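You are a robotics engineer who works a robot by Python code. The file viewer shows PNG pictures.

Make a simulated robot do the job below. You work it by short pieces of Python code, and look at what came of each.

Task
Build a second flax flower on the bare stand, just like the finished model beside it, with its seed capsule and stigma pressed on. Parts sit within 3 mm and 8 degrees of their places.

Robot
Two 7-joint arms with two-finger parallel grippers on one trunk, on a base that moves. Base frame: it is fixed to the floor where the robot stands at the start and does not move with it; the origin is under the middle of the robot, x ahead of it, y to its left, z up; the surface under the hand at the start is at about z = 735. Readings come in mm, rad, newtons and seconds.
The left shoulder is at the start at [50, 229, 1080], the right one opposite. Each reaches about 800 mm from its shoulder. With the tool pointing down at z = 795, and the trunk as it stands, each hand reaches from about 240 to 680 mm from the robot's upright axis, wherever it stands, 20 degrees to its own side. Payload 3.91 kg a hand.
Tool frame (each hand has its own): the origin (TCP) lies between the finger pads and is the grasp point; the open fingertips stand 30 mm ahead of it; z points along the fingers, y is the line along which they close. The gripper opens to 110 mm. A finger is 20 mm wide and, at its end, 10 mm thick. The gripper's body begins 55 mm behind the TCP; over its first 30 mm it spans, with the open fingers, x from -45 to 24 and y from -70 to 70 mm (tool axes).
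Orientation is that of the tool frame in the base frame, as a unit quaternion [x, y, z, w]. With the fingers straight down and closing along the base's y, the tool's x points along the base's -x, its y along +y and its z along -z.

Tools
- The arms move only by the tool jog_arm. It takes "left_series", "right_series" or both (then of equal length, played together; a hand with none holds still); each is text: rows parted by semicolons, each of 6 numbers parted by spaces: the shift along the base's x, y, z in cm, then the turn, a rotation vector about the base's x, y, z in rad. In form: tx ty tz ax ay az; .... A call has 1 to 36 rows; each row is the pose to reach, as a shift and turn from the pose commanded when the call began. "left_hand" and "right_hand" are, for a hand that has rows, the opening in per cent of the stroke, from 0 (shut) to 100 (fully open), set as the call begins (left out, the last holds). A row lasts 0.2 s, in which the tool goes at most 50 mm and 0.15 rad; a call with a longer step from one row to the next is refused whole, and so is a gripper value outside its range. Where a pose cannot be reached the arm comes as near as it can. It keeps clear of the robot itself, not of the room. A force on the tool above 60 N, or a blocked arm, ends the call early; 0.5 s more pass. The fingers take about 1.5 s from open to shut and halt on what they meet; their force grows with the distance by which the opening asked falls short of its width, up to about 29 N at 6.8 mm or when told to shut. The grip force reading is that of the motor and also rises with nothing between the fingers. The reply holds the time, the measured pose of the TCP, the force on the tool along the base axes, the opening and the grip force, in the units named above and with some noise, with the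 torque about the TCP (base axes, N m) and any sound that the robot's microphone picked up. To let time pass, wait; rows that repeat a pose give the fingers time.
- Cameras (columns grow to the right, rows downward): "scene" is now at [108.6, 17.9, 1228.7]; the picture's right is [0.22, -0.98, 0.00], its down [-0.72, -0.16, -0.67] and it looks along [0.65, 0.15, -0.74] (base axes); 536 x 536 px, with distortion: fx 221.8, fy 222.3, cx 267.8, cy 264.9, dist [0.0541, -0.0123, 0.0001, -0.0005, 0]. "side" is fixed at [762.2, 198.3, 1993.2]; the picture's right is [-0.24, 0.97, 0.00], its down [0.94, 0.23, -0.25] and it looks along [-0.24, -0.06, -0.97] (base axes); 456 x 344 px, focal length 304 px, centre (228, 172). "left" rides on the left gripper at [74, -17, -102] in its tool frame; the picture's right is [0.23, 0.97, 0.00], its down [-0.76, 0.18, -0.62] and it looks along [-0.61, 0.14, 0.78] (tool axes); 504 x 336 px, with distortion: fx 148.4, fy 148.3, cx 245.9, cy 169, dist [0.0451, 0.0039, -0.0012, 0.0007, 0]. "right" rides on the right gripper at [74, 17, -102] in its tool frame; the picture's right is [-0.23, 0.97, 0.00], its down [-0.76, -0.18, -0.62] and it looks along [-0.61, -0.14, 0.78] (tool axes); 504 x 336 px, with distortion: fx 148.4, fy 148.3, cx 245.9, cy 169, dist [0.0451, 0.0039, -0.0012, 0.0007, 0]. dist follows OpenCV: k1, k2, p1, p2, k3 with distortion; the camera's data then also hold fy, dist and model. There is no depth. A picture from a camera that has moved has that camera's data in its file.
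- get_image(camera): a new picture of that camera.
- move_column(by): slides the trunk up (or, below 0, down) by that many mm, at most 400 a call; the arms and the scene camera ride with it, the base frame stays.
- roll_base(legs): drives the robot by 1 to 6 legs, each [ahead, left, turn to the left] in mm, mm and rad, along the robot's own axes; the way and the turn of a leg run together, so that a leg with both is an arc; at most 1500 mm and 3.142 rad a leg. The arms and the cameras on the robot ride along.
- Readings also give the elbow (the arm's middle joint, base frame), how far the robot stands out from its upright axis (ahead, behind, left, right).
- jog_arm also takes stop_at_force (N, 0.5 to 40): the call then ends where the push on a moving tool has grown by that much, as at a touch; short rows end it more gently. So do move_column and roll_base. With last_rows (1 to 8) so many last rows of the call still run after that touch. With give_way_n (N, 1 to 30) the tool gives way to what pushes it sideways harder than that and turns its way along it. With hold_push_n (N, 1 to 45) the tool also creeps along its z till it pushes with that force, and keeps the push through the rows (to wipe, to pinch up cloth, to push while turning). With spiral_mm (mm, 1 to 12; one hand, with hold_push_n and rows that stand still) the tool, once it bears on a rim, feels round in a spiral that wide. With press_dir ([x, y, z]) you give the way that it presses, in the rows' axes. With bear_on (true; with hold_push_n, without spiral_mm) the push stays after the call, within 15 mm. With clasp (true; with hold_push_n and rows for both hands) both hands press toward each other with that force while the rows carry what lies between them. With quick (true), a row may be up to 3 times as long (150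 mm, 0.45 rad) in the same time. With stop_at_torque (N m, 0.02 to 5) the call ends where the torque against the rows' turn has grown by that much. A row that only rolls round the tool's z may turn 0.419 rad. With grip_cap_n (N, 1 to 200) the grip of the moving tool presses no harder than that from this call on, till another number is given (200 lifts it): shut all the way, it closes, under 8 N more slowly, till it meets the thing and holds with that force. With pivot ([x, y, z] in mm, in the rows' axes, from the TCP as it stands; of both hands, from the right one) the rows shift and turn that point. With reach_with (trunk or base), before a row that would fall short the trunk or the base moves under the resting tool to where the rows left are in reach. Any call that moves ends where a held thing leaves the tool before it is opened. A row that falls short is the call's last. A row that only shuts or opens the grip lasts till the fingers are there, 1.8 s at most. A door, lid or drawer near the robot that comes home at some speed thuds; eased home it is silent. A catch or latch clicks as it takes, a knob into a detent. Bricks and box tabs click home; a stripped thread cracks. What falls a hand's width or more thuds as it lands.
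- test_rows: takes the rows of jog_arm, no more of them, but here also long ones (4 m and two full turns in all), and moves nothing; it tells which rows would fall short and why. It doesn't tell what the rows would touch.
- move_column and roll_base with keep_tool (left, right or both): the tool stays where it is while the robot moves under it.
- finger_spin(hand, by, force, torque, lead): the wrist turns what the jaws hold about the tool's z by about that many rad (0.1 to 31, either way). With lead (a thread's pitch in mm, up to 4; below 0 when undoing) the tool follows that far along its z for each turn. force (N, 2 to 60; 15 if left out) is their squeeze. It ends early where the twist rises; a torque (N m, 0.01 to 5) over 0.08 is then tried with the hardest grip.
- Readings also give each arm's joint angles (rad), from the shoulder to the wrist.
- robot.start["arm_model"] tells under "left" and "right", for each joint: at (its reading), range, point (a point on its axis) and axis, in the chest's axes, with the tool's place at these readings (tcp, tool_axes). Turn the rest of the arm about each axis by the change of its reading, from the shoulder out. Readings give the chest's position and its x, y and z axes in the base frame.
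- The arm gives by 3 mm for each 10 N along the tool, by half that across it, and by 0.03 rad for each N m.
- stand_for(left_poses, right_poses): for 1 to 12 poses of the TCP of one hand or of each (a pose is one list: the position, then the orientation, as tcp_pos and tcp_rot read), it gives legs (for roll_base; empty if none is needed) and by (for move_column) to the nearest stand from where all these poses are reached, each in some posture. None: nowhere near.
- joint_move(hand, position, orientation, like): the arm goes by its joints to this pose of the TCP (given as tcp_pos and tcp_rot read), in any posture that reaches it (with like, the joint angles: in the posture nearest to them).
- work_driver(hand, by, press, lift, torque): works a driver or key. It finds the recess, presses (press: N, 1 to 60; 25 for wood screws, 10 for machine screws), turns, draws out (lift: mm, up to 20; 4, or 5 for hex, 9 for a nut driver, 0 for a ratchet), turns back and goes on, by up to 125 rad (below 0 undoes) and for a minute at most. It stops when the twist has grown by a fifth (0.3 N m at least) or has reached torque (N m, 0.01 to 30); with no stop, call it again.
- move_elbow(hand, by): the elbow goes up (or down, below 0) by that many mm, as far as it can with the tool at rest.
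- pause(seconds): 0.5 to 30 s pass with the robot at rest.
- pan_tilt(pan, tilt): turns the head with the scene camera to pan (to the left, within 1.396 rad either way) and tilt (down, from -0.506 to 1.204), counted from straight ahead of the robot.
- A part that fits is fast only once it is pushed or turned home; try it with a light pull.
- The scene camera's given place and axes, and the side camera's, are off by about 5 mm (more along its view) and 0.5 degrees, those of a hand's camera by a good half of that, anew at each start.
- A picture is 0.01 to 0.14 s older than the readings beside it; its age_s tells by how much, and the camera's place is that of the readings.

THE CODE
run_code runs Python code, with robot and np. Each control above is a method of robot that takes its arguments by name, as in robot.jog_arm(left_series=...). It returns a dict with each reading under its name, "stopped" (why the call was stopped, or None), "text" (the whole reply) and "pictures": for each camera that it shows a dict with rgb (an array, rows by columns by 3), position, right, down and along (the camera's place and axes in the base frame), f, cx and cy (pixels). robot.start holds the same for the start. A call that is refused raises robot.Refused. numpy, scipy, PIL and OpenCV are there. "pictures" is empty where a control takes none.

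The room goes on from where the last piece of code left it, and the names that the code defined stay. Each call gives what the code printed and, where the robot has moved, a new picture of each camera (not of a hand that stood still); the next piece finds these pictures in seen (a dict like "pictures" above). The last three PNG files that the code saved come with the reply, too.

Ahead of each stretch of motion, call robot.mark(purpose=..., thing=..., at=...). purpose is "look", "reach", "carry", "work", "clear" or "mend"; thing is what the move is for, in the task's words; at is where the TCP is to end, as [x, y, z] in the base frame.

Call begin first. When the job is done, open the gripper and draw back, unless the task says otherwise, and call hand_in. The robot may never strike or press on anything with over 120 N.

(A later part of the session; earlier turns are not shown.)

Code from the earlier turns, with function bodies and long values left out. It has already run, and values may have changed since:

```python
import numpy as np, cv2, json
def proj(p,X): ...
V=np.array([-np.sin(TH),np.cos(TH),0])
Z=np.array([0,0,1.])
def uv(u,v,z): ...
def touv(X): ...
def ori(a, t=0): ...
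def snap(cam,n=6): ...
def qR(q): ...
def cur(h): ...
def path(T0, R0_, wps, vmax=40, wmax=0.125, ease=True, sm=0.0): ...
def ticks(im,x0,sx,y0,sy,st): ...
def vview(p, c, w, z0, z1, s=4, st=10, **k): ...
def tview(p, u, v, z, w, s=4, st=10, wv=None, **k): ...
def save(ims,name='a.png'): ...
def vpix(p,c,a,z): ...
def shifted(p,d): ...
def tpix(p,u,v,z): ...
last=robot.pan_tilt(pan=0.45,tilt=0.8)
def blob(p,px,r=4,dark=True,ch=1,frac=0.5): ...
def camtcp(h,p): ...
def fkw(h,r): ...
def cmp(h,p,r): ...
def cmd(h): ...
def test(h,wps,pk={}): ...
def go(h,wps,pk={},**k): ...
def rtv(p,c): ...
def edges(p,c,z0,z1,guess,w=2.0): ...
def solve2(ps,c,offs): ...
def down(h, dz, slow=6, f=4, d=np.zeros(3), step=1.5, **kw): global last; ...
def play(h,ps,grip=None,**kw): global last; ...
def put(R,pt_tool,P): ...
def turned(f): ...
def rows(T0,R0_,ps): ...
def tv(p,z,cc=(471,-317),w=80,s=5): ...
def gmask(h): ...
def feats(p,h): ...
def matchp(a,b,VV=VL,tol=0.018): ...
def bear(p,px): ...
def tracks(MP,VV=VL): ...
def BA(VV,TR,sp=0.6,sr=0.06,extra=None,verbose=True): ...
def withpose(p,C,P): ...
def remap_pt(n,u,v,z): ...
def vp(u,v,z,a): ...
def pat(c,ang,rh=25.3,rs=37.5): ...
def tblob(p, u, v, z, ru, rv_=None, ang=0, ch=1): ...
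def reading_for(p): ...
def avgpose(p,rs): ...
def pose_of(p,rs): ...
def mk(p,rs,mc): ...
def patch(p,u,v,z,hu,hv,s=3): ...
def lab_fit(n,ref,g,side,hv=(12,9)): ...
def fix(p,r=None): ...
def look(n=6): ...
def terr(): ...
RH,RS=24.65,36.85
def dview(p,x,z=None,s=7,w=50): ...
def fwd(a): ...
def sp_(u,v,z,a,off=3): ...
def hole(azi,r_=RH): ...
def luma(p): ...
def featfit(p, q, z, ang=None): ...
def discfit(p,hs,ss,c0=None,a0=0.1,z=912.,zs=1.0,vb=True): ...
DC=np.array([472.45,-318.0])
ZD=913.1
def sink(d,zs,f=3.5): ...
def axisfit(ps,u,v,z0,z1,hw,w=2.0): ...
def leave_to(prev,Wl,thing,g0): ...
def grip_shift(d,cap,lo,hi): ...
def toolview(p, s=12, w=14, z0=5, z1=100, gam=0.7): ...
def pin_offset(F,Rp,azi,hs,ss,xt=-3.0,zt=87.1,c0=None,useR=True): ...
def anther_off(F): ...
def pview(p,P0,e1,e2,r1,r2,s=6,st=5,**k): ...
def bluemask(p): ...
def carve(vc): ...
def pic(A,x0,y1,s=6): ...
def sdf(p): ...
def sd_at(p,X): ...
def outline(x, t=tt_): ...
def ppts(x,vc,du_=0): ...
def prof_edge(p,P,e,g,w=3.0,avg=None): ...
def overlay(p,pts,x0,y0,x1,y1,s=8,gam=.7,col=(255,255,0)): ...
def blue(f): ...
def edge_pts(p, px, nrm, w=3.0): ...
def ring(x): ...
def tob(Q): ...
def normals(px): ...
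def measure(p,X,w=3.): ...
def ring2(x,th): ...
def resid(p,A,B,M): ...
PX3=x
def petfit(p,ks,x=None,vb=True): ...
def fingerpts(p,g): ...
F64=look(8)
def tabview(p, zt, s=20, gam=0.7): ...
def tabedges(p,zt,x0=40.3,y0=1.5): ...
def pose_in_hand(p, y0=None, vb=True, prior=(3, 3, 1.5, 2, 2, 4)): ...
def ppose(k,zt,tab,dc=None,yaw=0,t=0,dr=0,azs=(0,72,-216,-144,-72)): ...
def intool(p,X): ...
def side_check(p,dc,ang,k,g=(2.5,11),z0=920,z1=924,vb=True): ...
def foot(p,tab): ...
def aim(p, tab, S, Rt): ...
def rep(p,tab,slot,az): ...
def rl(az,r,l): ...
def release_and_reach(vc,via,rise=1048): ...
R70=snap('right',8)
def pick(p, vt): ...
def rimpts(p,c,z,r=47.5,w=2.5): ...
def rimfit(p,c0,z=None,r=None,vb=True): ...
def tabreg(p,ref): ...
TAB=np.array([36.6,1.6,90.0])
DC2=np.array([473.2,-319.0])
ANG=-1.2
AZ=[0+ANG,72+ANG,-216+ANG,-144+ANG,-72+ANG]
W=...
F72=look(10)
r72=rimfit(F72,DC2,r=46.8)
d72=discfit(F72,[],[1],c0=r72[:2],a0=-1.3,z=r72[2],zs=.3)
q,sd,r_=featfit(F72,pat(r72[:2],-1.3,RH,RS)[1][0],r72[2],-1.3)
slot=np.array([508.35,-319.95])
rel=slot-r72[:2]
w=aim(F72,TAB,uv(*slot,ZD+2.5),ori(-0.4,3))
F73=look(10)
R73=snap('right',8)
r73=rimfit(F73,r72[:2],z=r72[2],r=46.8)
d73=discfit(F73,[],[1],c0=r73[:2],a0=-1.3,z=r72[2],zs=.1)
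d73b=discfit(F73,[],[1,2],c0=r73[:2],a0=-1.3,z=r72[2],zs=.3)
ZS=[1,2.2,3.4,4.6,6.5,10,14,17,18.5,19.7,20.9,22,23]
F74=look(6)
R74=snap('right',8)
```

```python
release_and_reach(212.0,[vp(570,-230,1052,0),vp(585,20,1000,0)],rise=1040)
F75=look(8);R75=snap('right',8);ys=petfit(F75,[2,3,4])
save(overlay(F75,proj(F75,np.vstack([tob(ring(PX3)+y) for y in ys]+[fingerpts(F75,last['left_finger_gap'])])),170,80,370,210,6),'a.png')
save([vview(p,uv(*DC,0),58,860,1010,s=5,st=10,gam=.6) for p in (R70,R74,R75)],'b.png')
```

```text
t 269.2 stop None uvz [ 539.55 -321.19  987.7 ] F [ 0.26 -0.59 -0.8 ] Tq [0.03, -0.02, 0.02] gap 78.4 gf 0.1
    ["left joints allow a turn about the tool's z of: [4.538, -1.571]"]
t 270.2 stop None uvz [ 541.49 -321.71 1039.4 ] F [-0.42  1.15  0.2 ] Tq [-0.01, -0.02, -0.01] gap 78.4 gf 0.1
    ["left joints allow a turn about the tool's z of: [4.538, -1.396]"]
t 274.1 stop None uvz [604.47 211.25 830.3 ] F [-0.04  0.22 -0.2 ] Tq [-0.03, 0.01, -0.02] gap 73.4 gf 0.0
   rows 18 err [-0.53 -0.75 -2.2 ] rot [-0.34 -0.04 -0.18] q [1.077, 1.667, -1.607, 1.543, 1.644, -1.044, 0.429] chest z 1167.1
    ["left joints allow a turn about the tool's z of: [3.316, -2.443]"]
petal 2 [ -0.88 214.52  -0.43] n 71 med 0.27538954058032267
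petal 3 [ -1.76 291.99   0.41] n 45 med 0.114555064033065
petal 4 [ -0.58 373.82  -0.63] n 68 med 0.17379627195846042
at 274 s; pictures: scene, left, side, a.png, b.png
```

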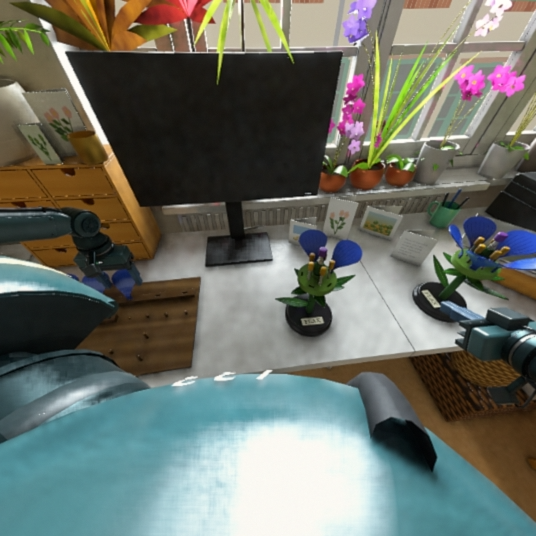

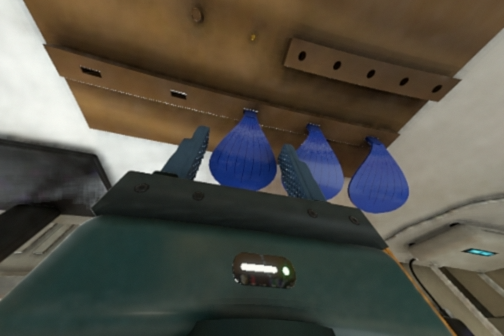

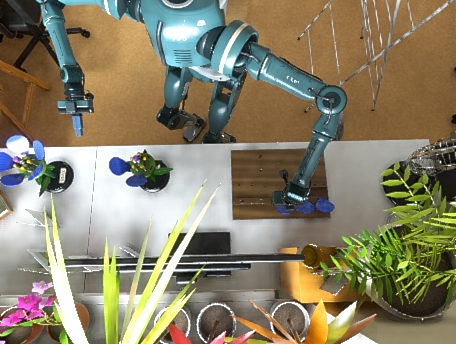

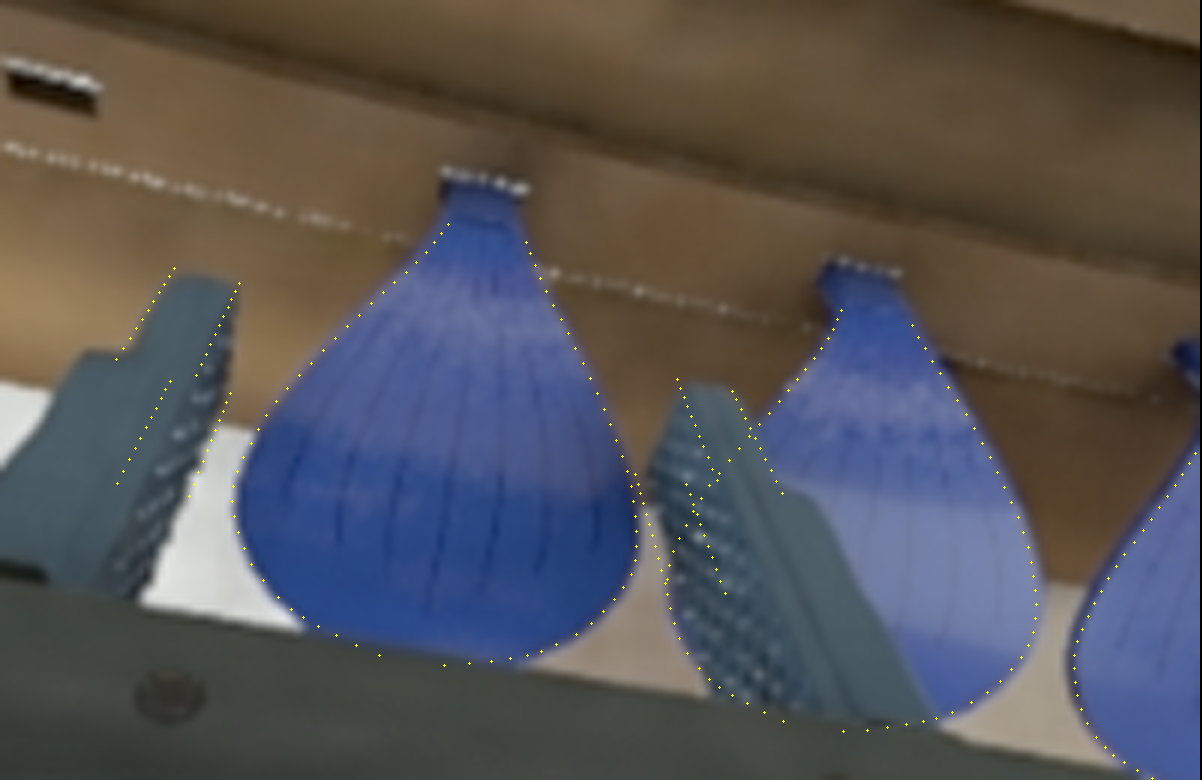

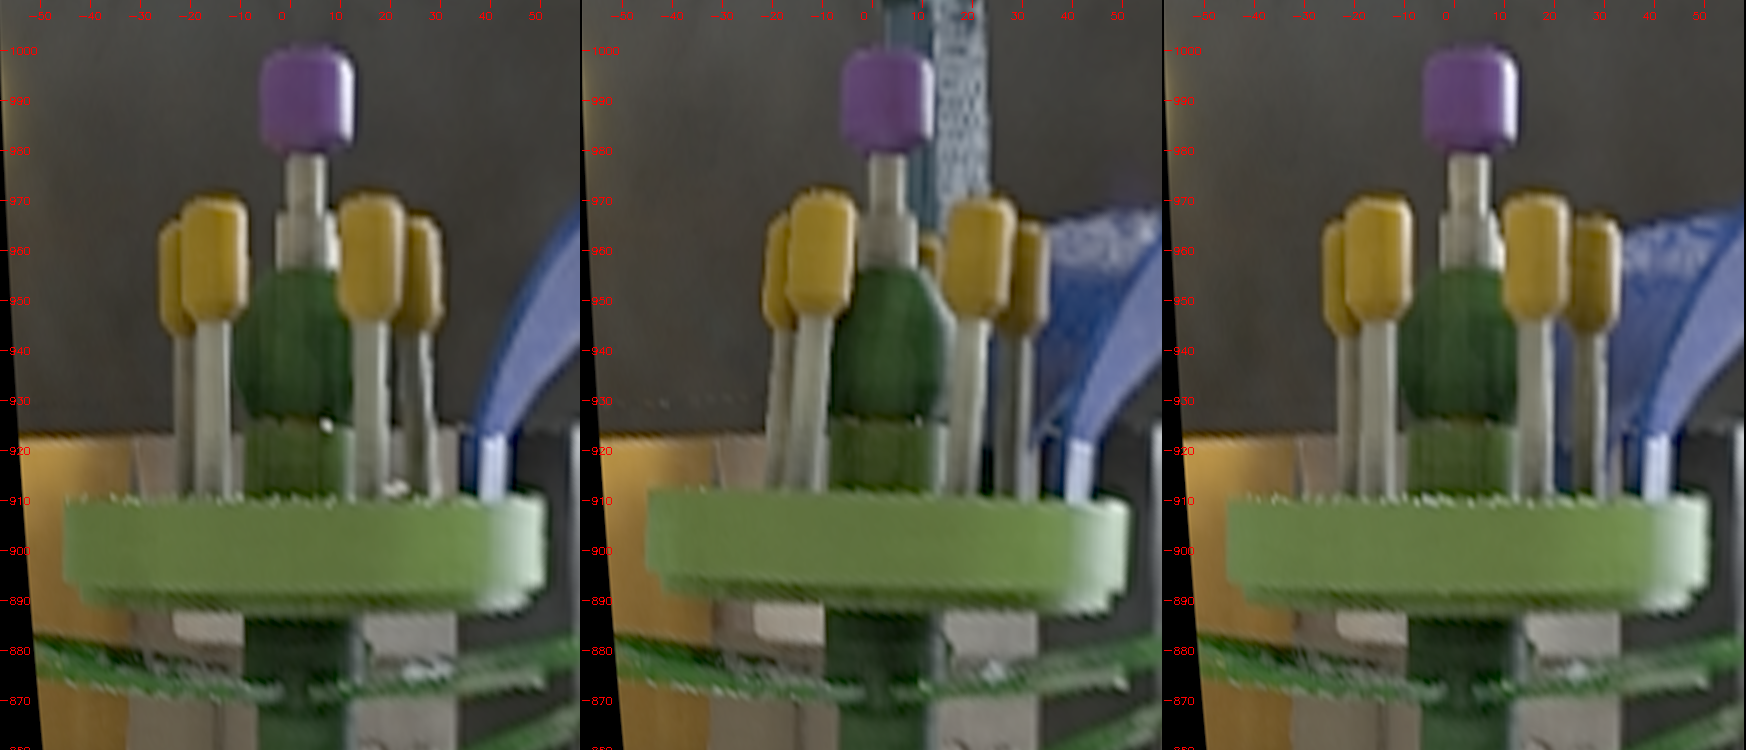

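```python
NEXT=ppose(1,896,TAB,DC2,t=3,azs=AZ)[0]
pick(F75,211.0)
F76=look(8);y,ft=pose_in_hand(F76);print(tabreg(F76,F64))
save([tabview(F64,90.3),tabview(F76,90.3)],'a.png')
W=[vp(618,200,900,0),vp(570,20,1015,35),vp(515,-170,1038,66),ppose(1,934,TAB,DC2,yaw=.8,dr=16,azs=AZ),ppose(1,921,TAB,DC2,yaw=.8,dr=4,azs=AZ)]
print([touv(w[0]) for w in W]);print(test('left',W+[ppose(1,896,TAB,DC2,yaw=2,t=3,azs=AZ)],dict(sm=20)))
```

```text
t 275.4 stop None uvz [623.76 211.36 832.5 ] F [ 0.5  -0.45 -0.3 ] Tq [0.01, 0.04, -0.02] gap 73.4 gf 0.2
   rows 5 err [-0.74  0.43 -1.5 ] rot [-0.23 -0.03 -0.18] q [1.086, 1.616, -1.587, 1.461, 1.658, -1.075, 0.396]
t 276.2 stop None uvz [623.88 211.43 832.6 ] F [-0.65  0.28  0.3 ] Tq [-0.02, 0.0, 0.01] gap 71.4 gf 13.7
    ["left joints allow a turn about the tool's z of: [3.316, -2.443]"]
t 277.6 stop None uvz [623.72 210.44 856.8 ] F [ 1.4  -0.17 -0.4 ] Tq [0.02, 0.02, -0.01] gap 71.2 gf 13.6
   rows 5 err [-0.78 -0.49 -1.2 ] rot [-0.33 -0.16 -0.18] q [1.11, 1.651, -1.539, 1.494, 1.649, -1.145, 0.4]
in hand: shift [-0.38  0.63  0.67] roll,pitch,yaw [ 0.77  0.05 -0.48] n 59 med 0.09 foot [37.24  1.91 89.29]
foot edge x, ledge x, sides, centre
 [[38.68 30.23 -4.11 11.83  3.86]
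 [39.61 30.8  -4.25 11.94  3.85]]
[ 0.93  0.56 -0.14  0.11 -0.01]
[array([618., 200., 900.]), array([ 570.,   20., 1015.]), array([ 515., -170., 1038.]), array([ 503.65, -234.87, 1024.  ]), array([ 499.71, -246.2 , 1011.  ])]
every row is in reach
at 278 s; pictures: scene, left, side, a.png
```

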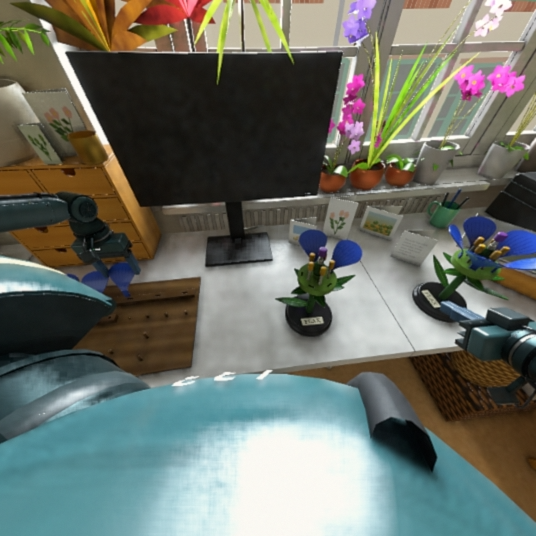

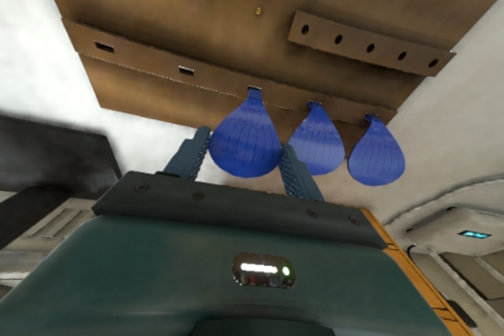

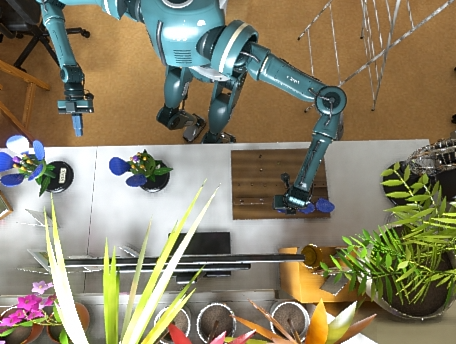

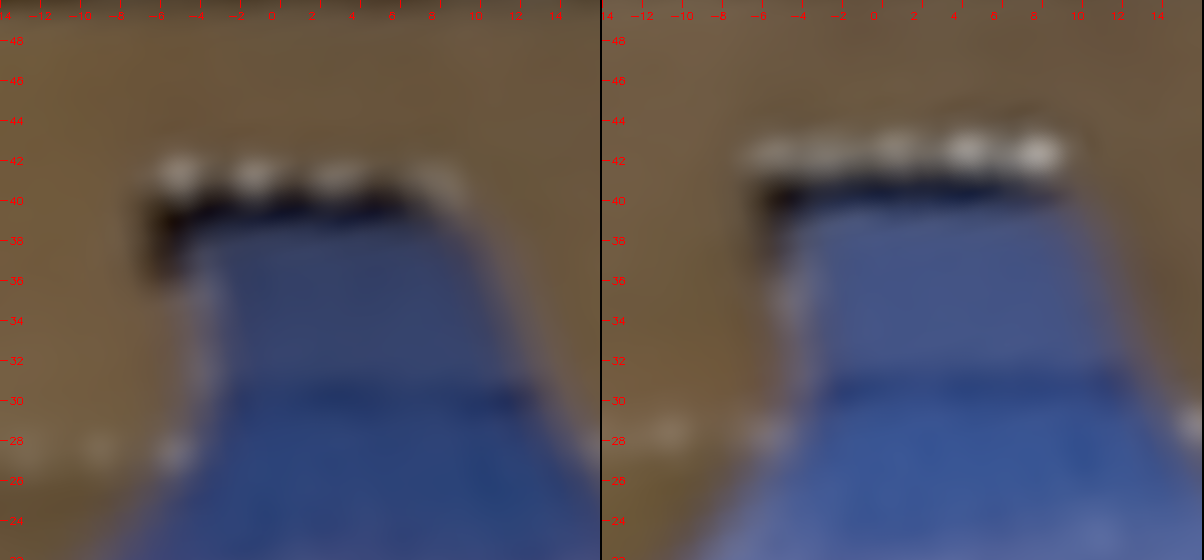

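```python
TAB=np.array([37.55,2.4,89.5]);DC2=np.array([472.0,-319.3])
W=[vp(618,200,900,0),vp(570,20,1015,35),vp(515,-170,1038,66),ppose(1,934,TAB,DC2,yaw=.8,dr=16,azs=AZ),ppose(1,921,TAB,DC2,yaw=.8,dr=5,azs=AZ)]
go('left',W,pk=dict(sm=20))
def hover_look(k,refs):
    F=look(10);r=rimfit(F,DC2,r=46.8)
    d=discfit(F,[],refs,c0=r[:2],a0=-1.3,z=r[2],zs=.3) if refs else None
    q,sd,r_=featfit(F,pat(r[:2],-1.3,RH,RS)[1][k],r[2],72*k-1.3);print('direct',q,sd,r_,'by rim',pat(r[:2],-1.3,RH,RS)[1][k],'by slots',pat(d[:2],d[2],RH,RS)[1][k] if refs else None)
    print('in tool',intool(F,uv(*q,r[2])))
    save([overlay(F,[],195,0,325,130,7)],'a.png')
    save([tabview(F,TAB[2],gam=.6),tabview(F,F['T'][2]-r[2],gam=.6)],'b.png')
    return F,r,d,q
F77,r77,d77,q77=hover_look(1,[2])
```

```text
t 281.3 stop None uvz [ 498.41 -244.84 1010.8 ] F [-0.13 -0.48 -0.1 ] Tq [-0.03, 0.0, 0.01] gap 71.2 gf 14.3
   rows 16 err [-1.48  0.06  0.3 ] rot [-0.24  0.09 -0.09] q [1.471, 0.682, -1.346, 1.778, 1.531, -1.74, 2.908] chest z 1169.3
    ["left joints allow a turn about the tool's z of: [5.76, 0.0]"]
rim [ 471.3  -319.15  913.38   46.8 ] n 33 med 0.12
disc [ 471.19 -319.15   -1.3   913.38] res px [0.] [('s', 2, 7.9, 3.3)]
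direct [ 483.62 -284.72] 6.2063031787167215 2.969041867353227 by rim [ 483.48 -284.37] by slots [ 483.37 -284.37]
in tool [42.85  2.08 96.66]
at 281 s; pictures: scene, left, side, a.png, b.png
```

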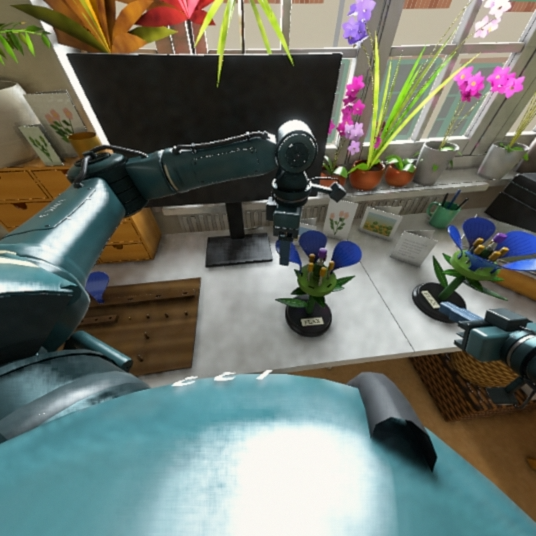

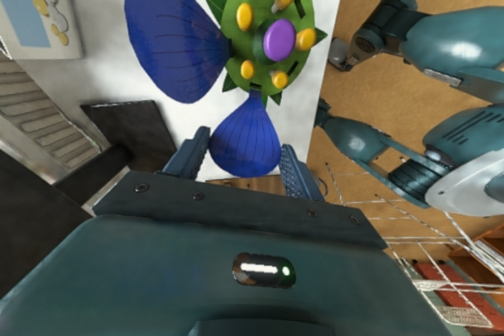

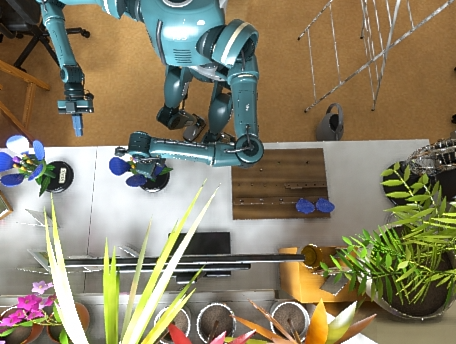

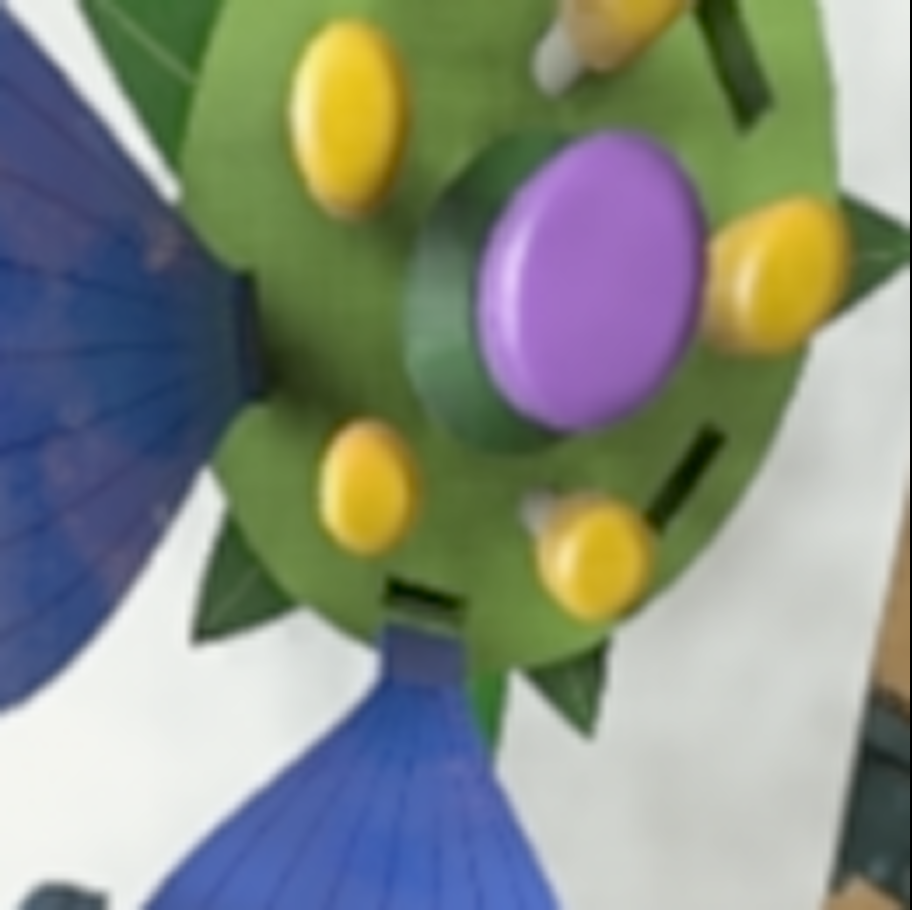

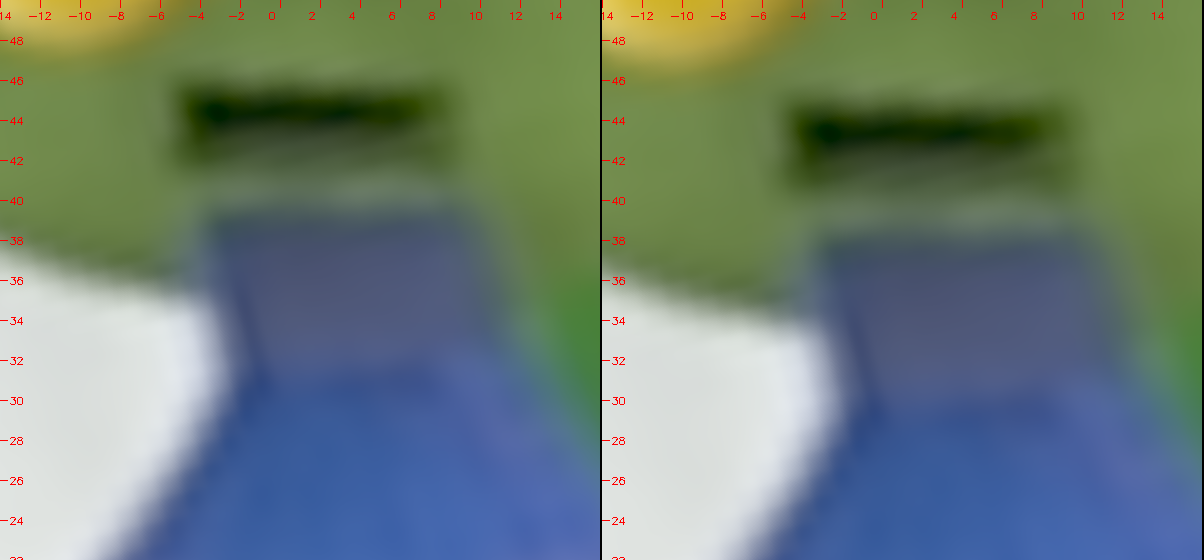

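```python
TAB=np.array([37.65,2.45,89.5]);slot=np.array([483.47,-284.42]);rep(F77,TAB,slot,72)
def low_look(F0,r0,d0,slot,k,refs,a):
    w=aim(F0,TAB,uv(*slot,ZD+2.5),ori(a,3))
    go('left',[w],hold=1,pk=dict(vmax=5))
    F=look(10);r=rimfit(F,r0[:2],z=r0[2],r=46.8);rimfit(F,r0[:2],r=46.8);o=[rep(F,TAB,slot+r[:2]-r0[:2],72*k)]
    if refs:
        d=discfit(F,[],refs,c0=r[:2],a0=-1.3,z=r0[2],zs=.1);o.append(rep(F,TAB,slot+d[:2]-d0[:2],72*k))
    o.append(rep(F,TAB,slot,72*k));R_=snap('right',8)
    save([overlay(F,[],195,0,325,130,7)],'b.png')
    save([tabview(F,TAB[2],gam=.6),vview(R_,uv(*slot,0),20,900,950,s=11,st=5,gam=.6)],'a.png')
    return F,R_,o
F78,R78,o=low_look(F77,r77,d77,slot,1,[2],70.6)
```

```text
foot-slot radial,lateral,z [4.99 0.08 7.42]
t 282.4 stop None uvz [ 495.33 -253.64 1007.2 ] F [-0.13  0.66 -0.4 ] Tq [-0.01, -0.02, -0.03] gap 71.2 gf 13.9
   rows 5 err [-2.13  0.76 -0.23] rot [-0.08 -0.04 -0.06] q [1.484, 0.621, -1.374, 1.744, 1.511, -1.778, 2.92] chest z 1169.3
    ["left joints allow a turn about the tool's z of: [5.934, 0.0]"]
rim [ 471.3  -319.19  913.38   46.79] n 33 med 0.12
rim [ 471.07 -318.99  912.48   46.8 ] n 33 med 0.09
foot-slot radial,lateral,z [0.26 0.68 2.28]
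disc [ 471.2  -319.02   -1.3   913.38] res px [0.] [('s', 2, 4.5, 3.13)]
foot-slot radial,lateral,z [0.1  0.63 2.28]
foot-slot radial,lateral,z [0.22 0.66 2.28]
at 282 s; pictures: scene, left, side, b.png, a.png
```

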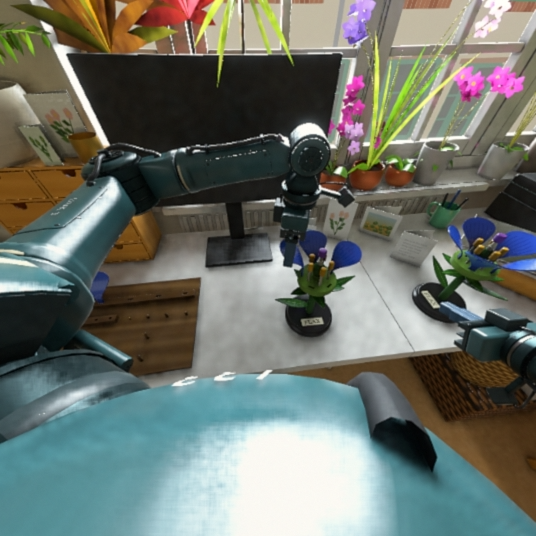

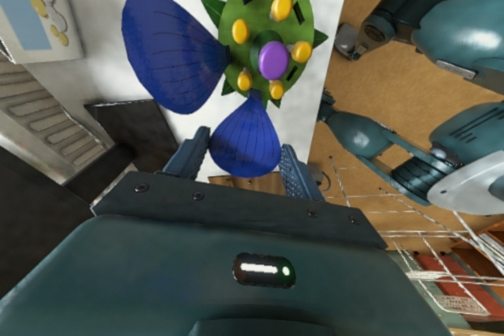

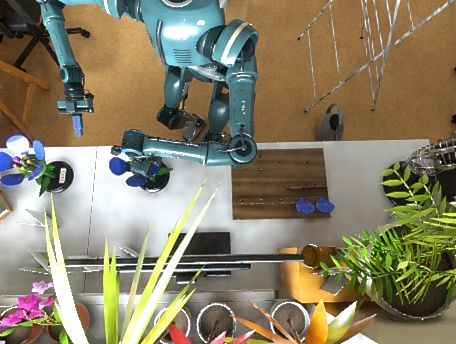

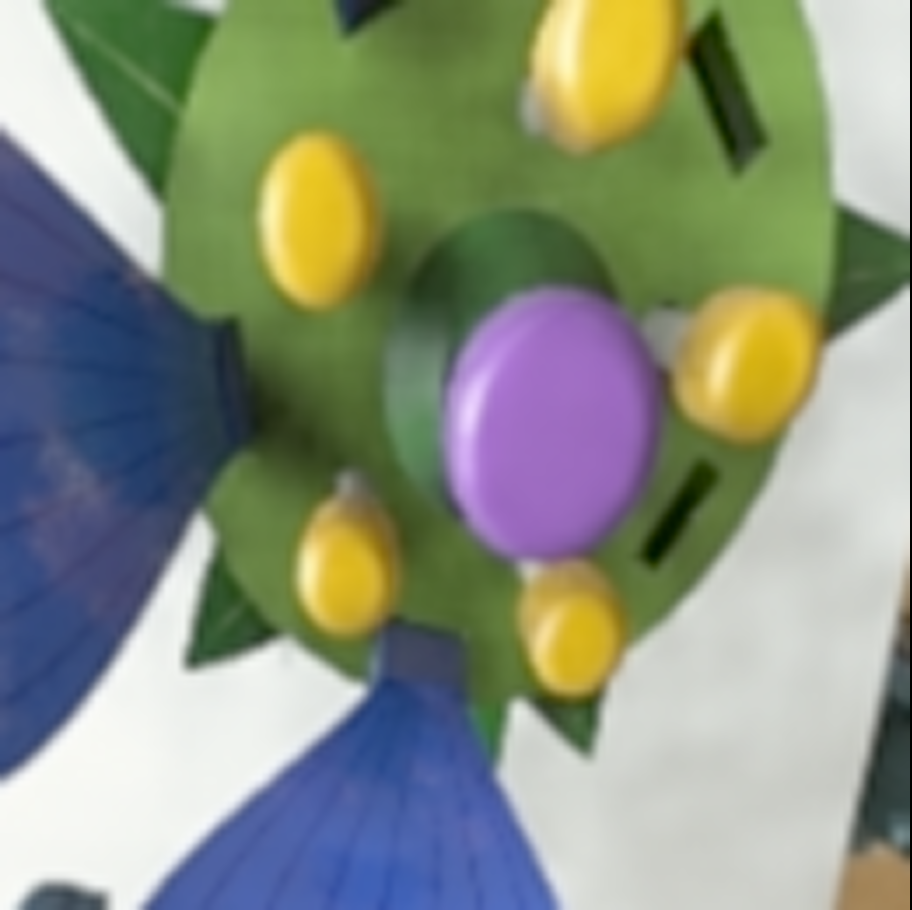

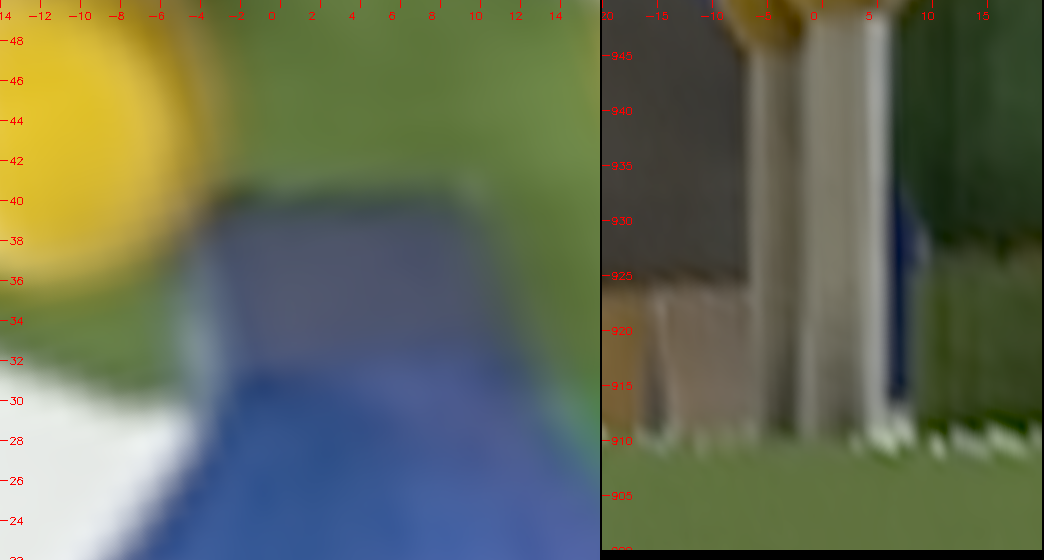

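```python
sink(rl(72,-0.15,-0.55),[0.4,1.4,2.6,3.8,6,10,14,16.5,18,19.2,20.4,21.5,22.5],f=3)
F79=look(6);R79=snap('right',8)
rep(F79,TAB,slot,72);pose_in_hand(F79)
save([tabview(F79,TAB[2],gam=.6),vview(R79,uv(*DC,0),58,880,1010,s=5,st=10,gam=.6)],'a.png')
```

```text
t 285.5 stop stopped in row 13 (left hand): the force on the tool changed by as much as was asked; the commanded pose now lies on the row's line, as far along as the tool got uvz [ 497.09 -254.43  988.  ] F [0.08 0.7  1.2 ] Tq [-0.02, 0.0, 0.01] gap 71.2 gf 13.7
   rows 13 err [-0.85  0.29  3.07] rot [-0.08 -0.04 -0.06] q [1.447, 0.625, -1.388, 1.744, 1.477, -1.747, 2.913]
    ["stopped in row 13 (left hand): the force on the tool changed by as much as was asked; the commanded pose now lies on the row's line, as far along as the tool got"]
foot-slot radial,lateral,z [  0.59  -0.57 -17.65]
in hand: shift [-0.01  0.88  0.42] roll,pitch,yaw [-1.07  0.62 -2.68] n 56 med 0.11 foot [37.59  1.4  89.15]
at 286 s; pictures: scene, left, side, a.png
```

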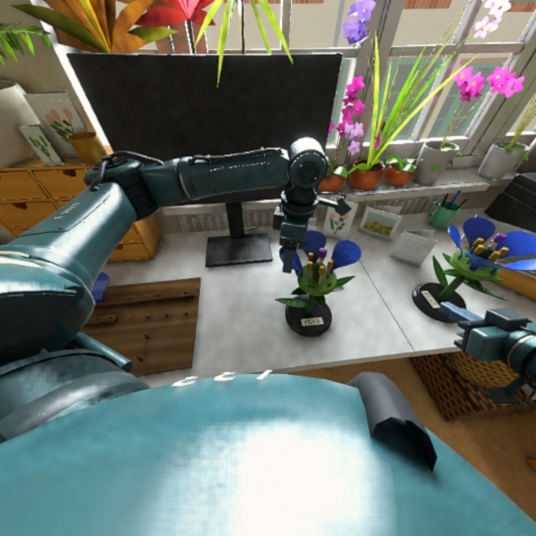

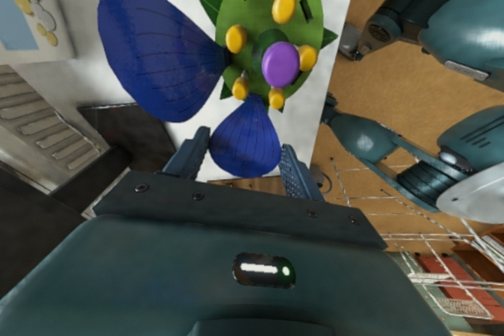

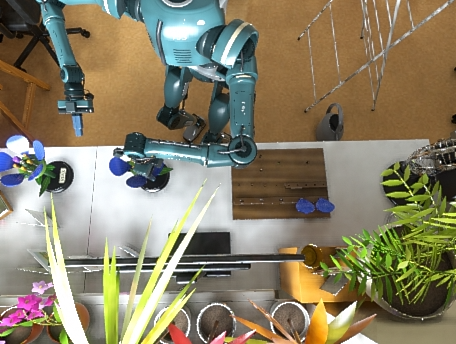

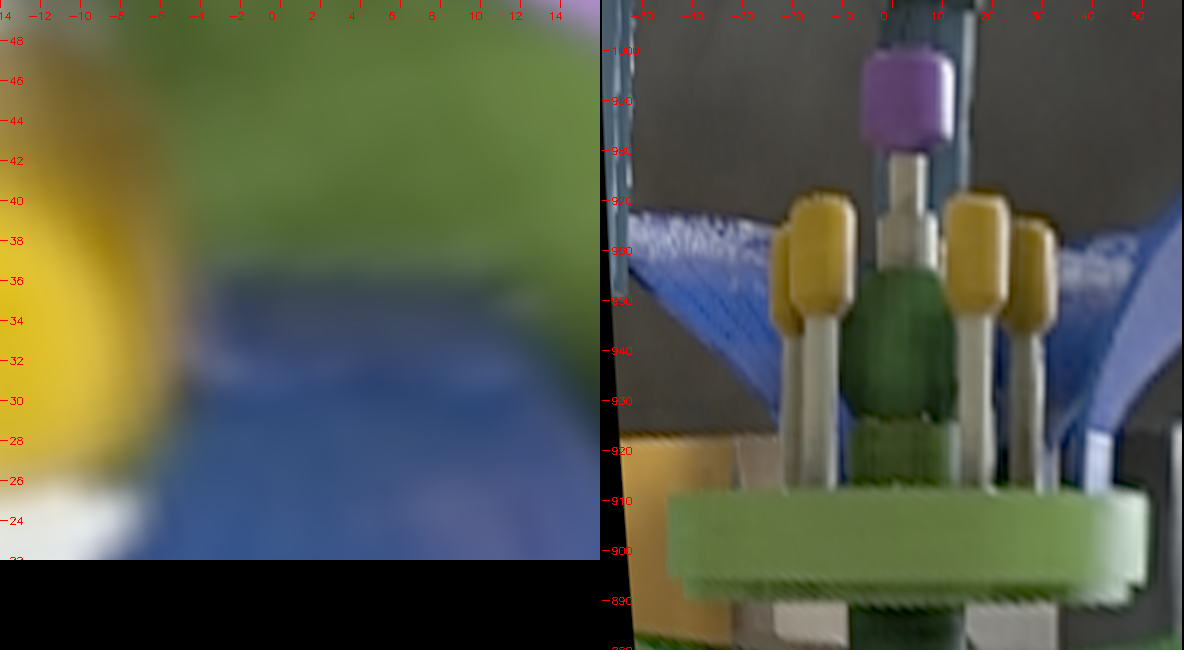

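```python
release_and_reach(291.5,[vp(530,-160,1050,58),vp(575,110,1000,18)],rise=1040)
F80=look(8);R80=snap('right',8);ys=petfit(F80,[3,4]);print(touv(last['left_elbow']))
save(overlay(F80,proj(F80,np.vstack([tob(ring(PX3)+y) for y in ys]+[fingerpts(F80,last['left_finger_gap'])])),170,80,370,210,6),'a.png')
save([vview(p,uv(*DC,0),58,860,1010,s=5,st=10,gam=.6) for p in (R75,R80)],'b.png')
```

```text
t 286.1 stop None uvz [ 496.97 -254.5   988.  ] F [-0.07  0.12 -0.1 ] Tq [-0.01, -0.01, 0.0] gap 78.3 gf 0.1
    ["left joints allow a turn about the tool's z of: [5.76, 0.0]"]
t 287.2 stop None uvz [ 496.57 -255.22 1039.1 ] F [-0.27 -0.24  0.7 ] Tq [0.02, -0.02, 0.0] gap 78.3 gf 0.0
    ["left joints allow a turn about the tool's z of: [5.76, 0.0]"]
t 291.2 stop None uvz [604.99 292.38 830.4 ] F [ 1.03 -0.79  0.1 ] Tq [0.01, 0.01, 0.02] gap 73.5 gf 0.0
   rows 18 err [-0.01  0.88 -2.1 ] rot [-0.23 -0.03 -0.18] q [1.103, 1.712, -1.693, 1.349, 1.791, -1.021, 0.145] chest z 1166.0
    ["left joints allow a turn about the tool's z of: [3.142, -2.793]"]
petal 3 [ -1.42 295.34  -0.62] n 67 med 0.23496055971026794
petal 4 [ -2.2  372.83   0.43] n 41 med 0.08883281042022349
[ 347.41  311.29 1175.5 ]
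at 291 s; pictures: scene, left, side, a.png, b.png
```

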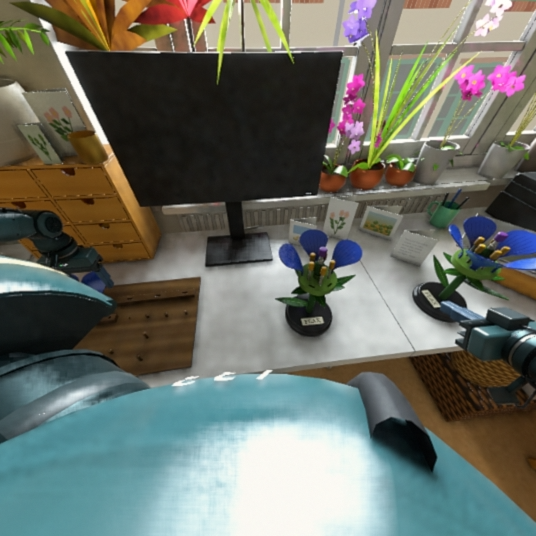

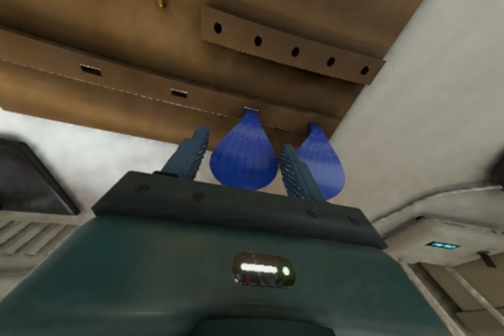

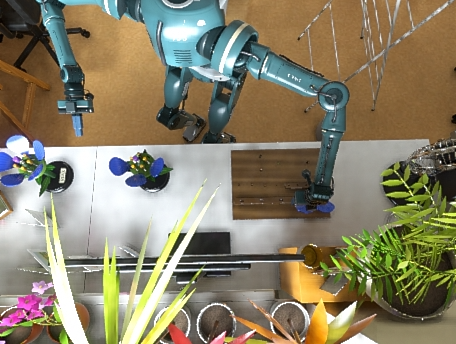

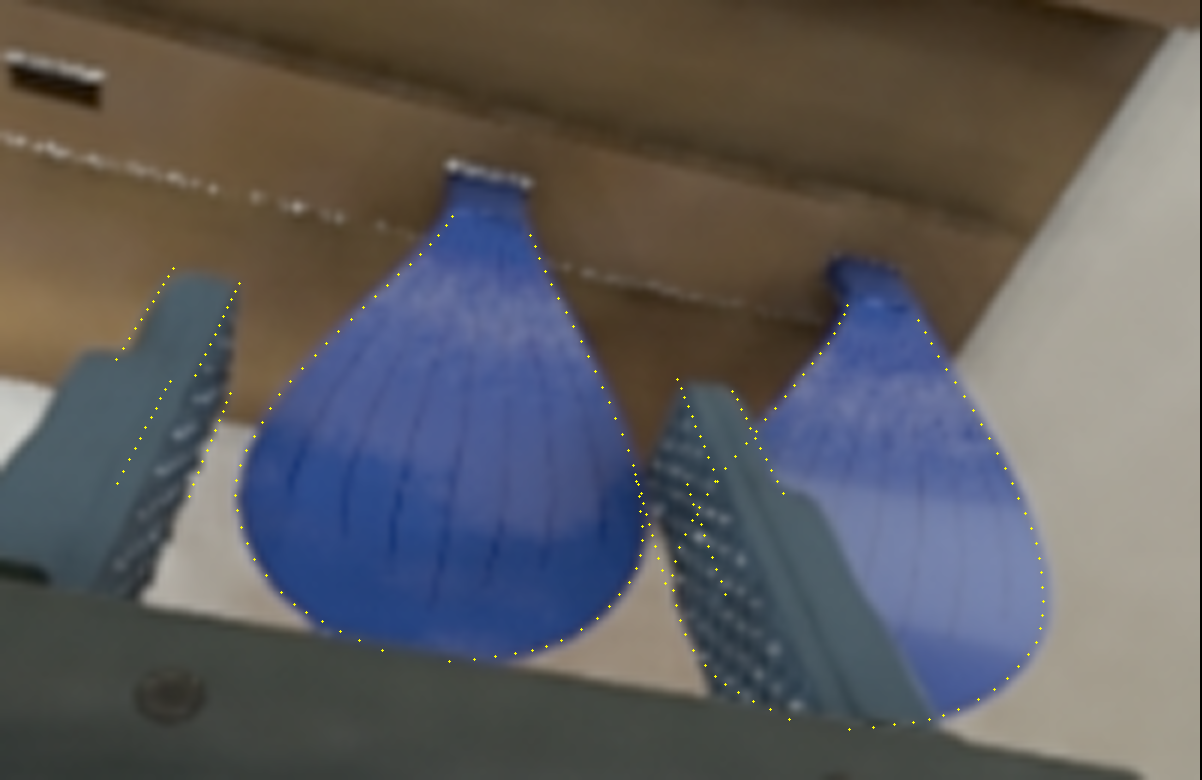

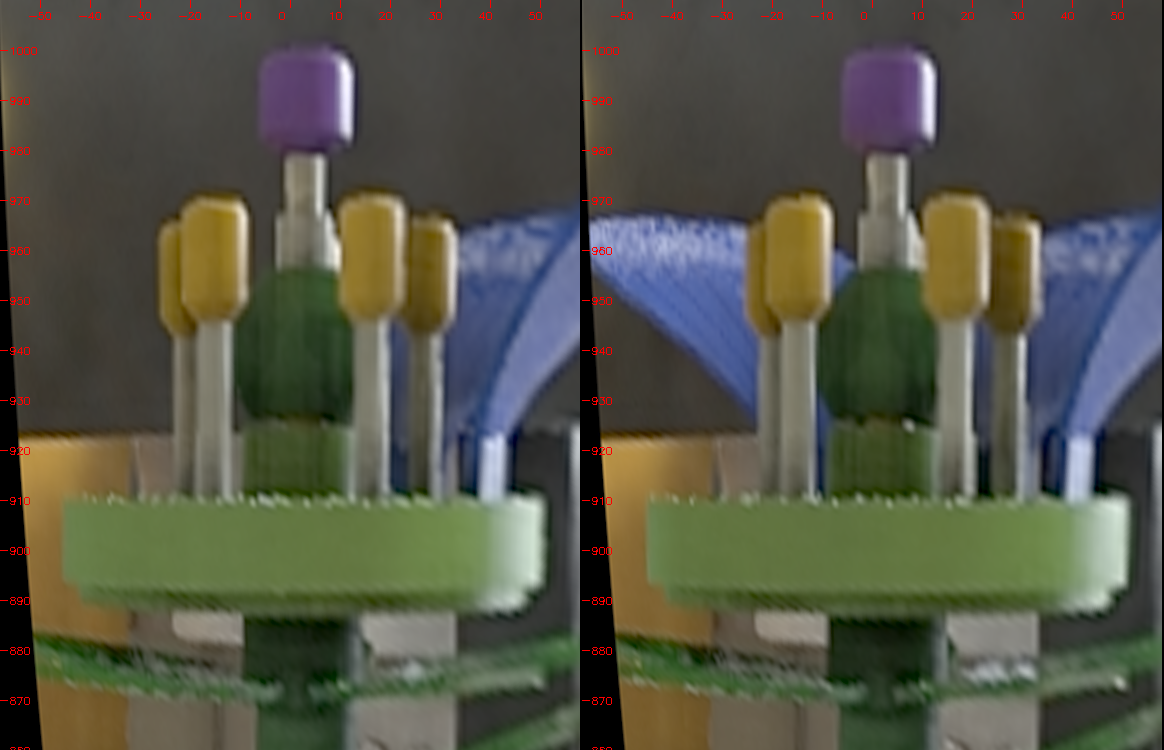

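```python
def pick(p,vt,ue=624.5):
    off=touv(cmd('left')[0])-touv(p['T']);v=vt+off[1];z=833+np.clip(off[2],-1,1)
    play('left',[vp(u,v,z,0) for u in (609.5,614,617.5,ue-3,ue)],stop_at_force=4)
    assert not last['stopped']
    grip_shift(0*V,15,69,73)
    robot.mark(purpose="carry",thing="petal",at=list(NEXT))
    T,R=cmd('left')
    play('left',[(T+z*Z,R) for z in (4,9,14,19,24)],stop_at_force=9)
    assert not last['stopped']
NEXT=ppose(2,896,TAB,DC2,t=3,azs=AZ)[0]
pick(F80,291.8,623.3)
F81=look(8);y,ft=pose_in_hand(F81);print(tabreg(F81,F64))
save([tabview(F64,90.3),tabview(F81,90.3)],'a.png')
W=[vp(617,282,895,0),vp(555,120,1000,-68),vp(485,-45,1065,-134),vp(405,-205,1078,-196),ppose(2,948,TAB,DC2,yaw=.8,dr=16,azs=AZ),ppose(2,921,TAB,DC2,yaw=.8,dr=5,azs=AZ)]
PK=dict(sm=20,wmax=.138)
print([touv(w[0]) for w in W],len(path(*cmd('left'),W,**PK)));print(test('left',W+[ppose(2,896,TAB,DC2,yaw=1,t=3,azs=AZ)],PK))
```

```text
t 292.7 stop None uvz [622.92 291.3  832.7 ] F [ 1.01 -0.48  0.1 ] Tq [0.03, 0.0, -0.02] gap 73.5 gf 0.1
   rows 5 err [-0.38  0.37 -1.3 ] rot [-0.11 -0.01 -0.07] q [1.11, 1.662, -1.674, 1.271, 1.803, -1.052, 0.12]
t 293.4 stop None uvz [623.11 291.25 832.7 ] F [ 0.86  0.49 -0.6 ] Tq [-0.02, 0.01, -0.03] gap 71.3 gf 13.7
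    ["left joints allow a turn about the tool's z of: [3.142, -2.793]"]
t 294.8 stop None uvz [623.59 290.71 858.1 ] F [-0.62  0.37  0.4 ] Tq [-0.04, 0.0, 0.02] gap 71.3 gf 14.2
   rows 5 err [ 0.29 -0.22  0.1 ] rot [-0.11 -0.01 -0.07] q [1.131, 1.698, -1.618, 1.304, 1.768, -1.124, 0.134]
in hand: shift [-0.67  0.55  0.61] roll,pitch,yaw [ 0.75 -0.39 -0.63] n 59 med 0.12 foot [36.97  1.9  89.65]
foot edge x, ledge x, sides, centre
 [[38.68 30.23 -4.11 11.83  3.86]
 [39.6  30.72 -4.47 12.08  3.8 ]]
[ 0.92  0.48 -0.36  0.24 -0.06]
[array([617., 282., 895.]), array([ 555.,  120., 1000.]), array([ 485.,  -45., 1065.]), array([ 405., -205., 1078.]), array([ 401.05, -263.03, 1037.5 ]), array([ 409.81, -269.68, 1010.5 ])] 31
every row is in reach
at 295 s; pictures: scene, left, side, a.png
```

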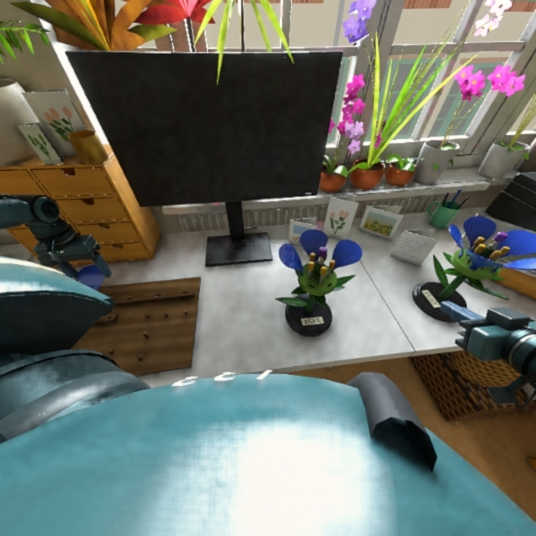

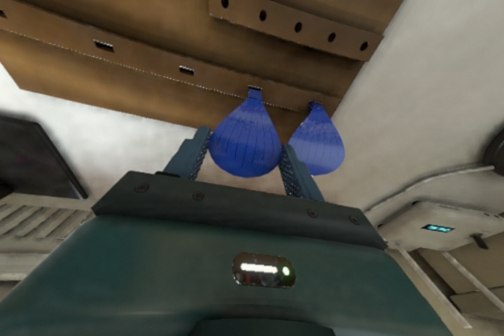

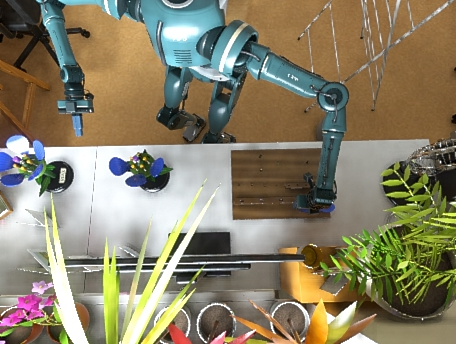

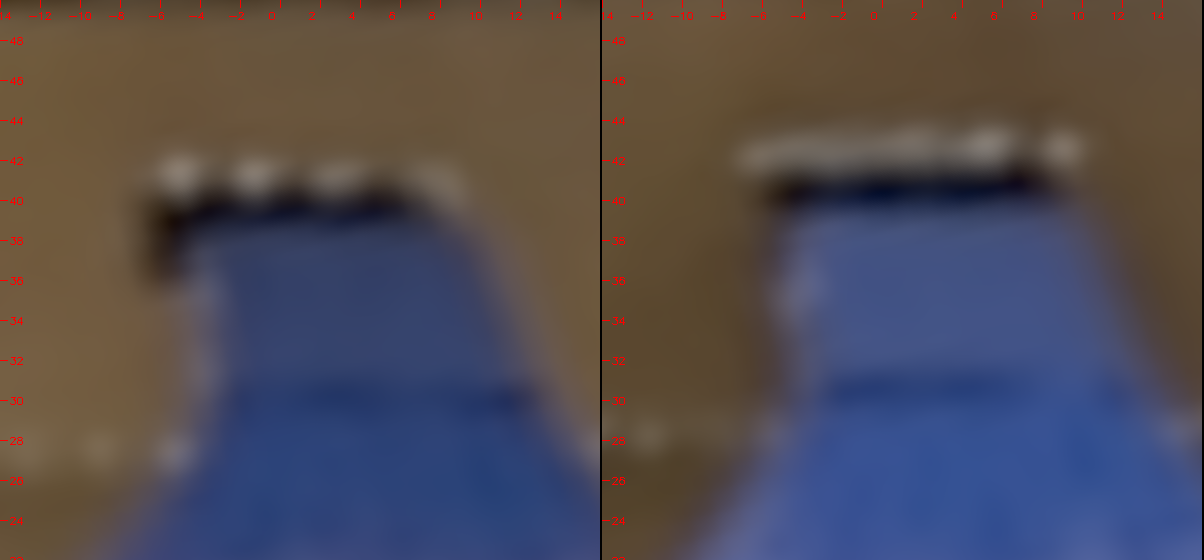

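```python
TAB=np.array([37.65,2.4,89.5]);DC2=np.array([472.3,-319.8])
W=[vp(617,282,895,0),vp(555,120,1000,-68),vp(485,-45,1065,-134),vp(405,-205,1078,-196),ppose(2,948,TAB,DC2,yaw=.3,dr=16,azs=AZ),ppose(2,921,TAB,DC2,yaw=.3,dr=5,azs=AZ)]
go('left',W,pk=PK)
F82,r82,d82,q82=hover_look(2,[3]);pose_in_hand(F82)
```

```text
t 301.9 stop None uvz [ 409.36 -269.64 1009.2 ] F [-0.63 -0.04  0.1 ] Tq [0.02, -0.04, 0.01] gap 71.3 gf 13.8
   rows 31 err [-0.94  0.33 -1.3 ] rot [0.02 0.11 0.22] q [1.506, 0.552, -1.421, 1.946, 1.564, -1.7, -1.817] chest z 1175.0
    ["left joints allow a turn about the tool's z of: [1.047, -4.712]"]
rim [ 471.85 -319.44  912.23   46.8 ] n 25 med 0.07
disc [ 471.84 -319.26   -1.3   912.23] res px [0.] [('s', 3, 13.4, 3.46)]
direct [ 442.65 -296.69] 6.085315679740898 3.0125300909444386 by rim [ 442.53 -297.11] by slots [ 442.53 -296.92]
in tool [42.94  2.02 96.4 ]
in hand: shift [-1.1   0.54  1.43] roll,pitch,yaw [ 0.91 -2.01 -0.91] n 26 med 0.09 foot [35.36  2.25 89.88]
at 302 s; pictures: scene, left, side, a.png, b.png
```

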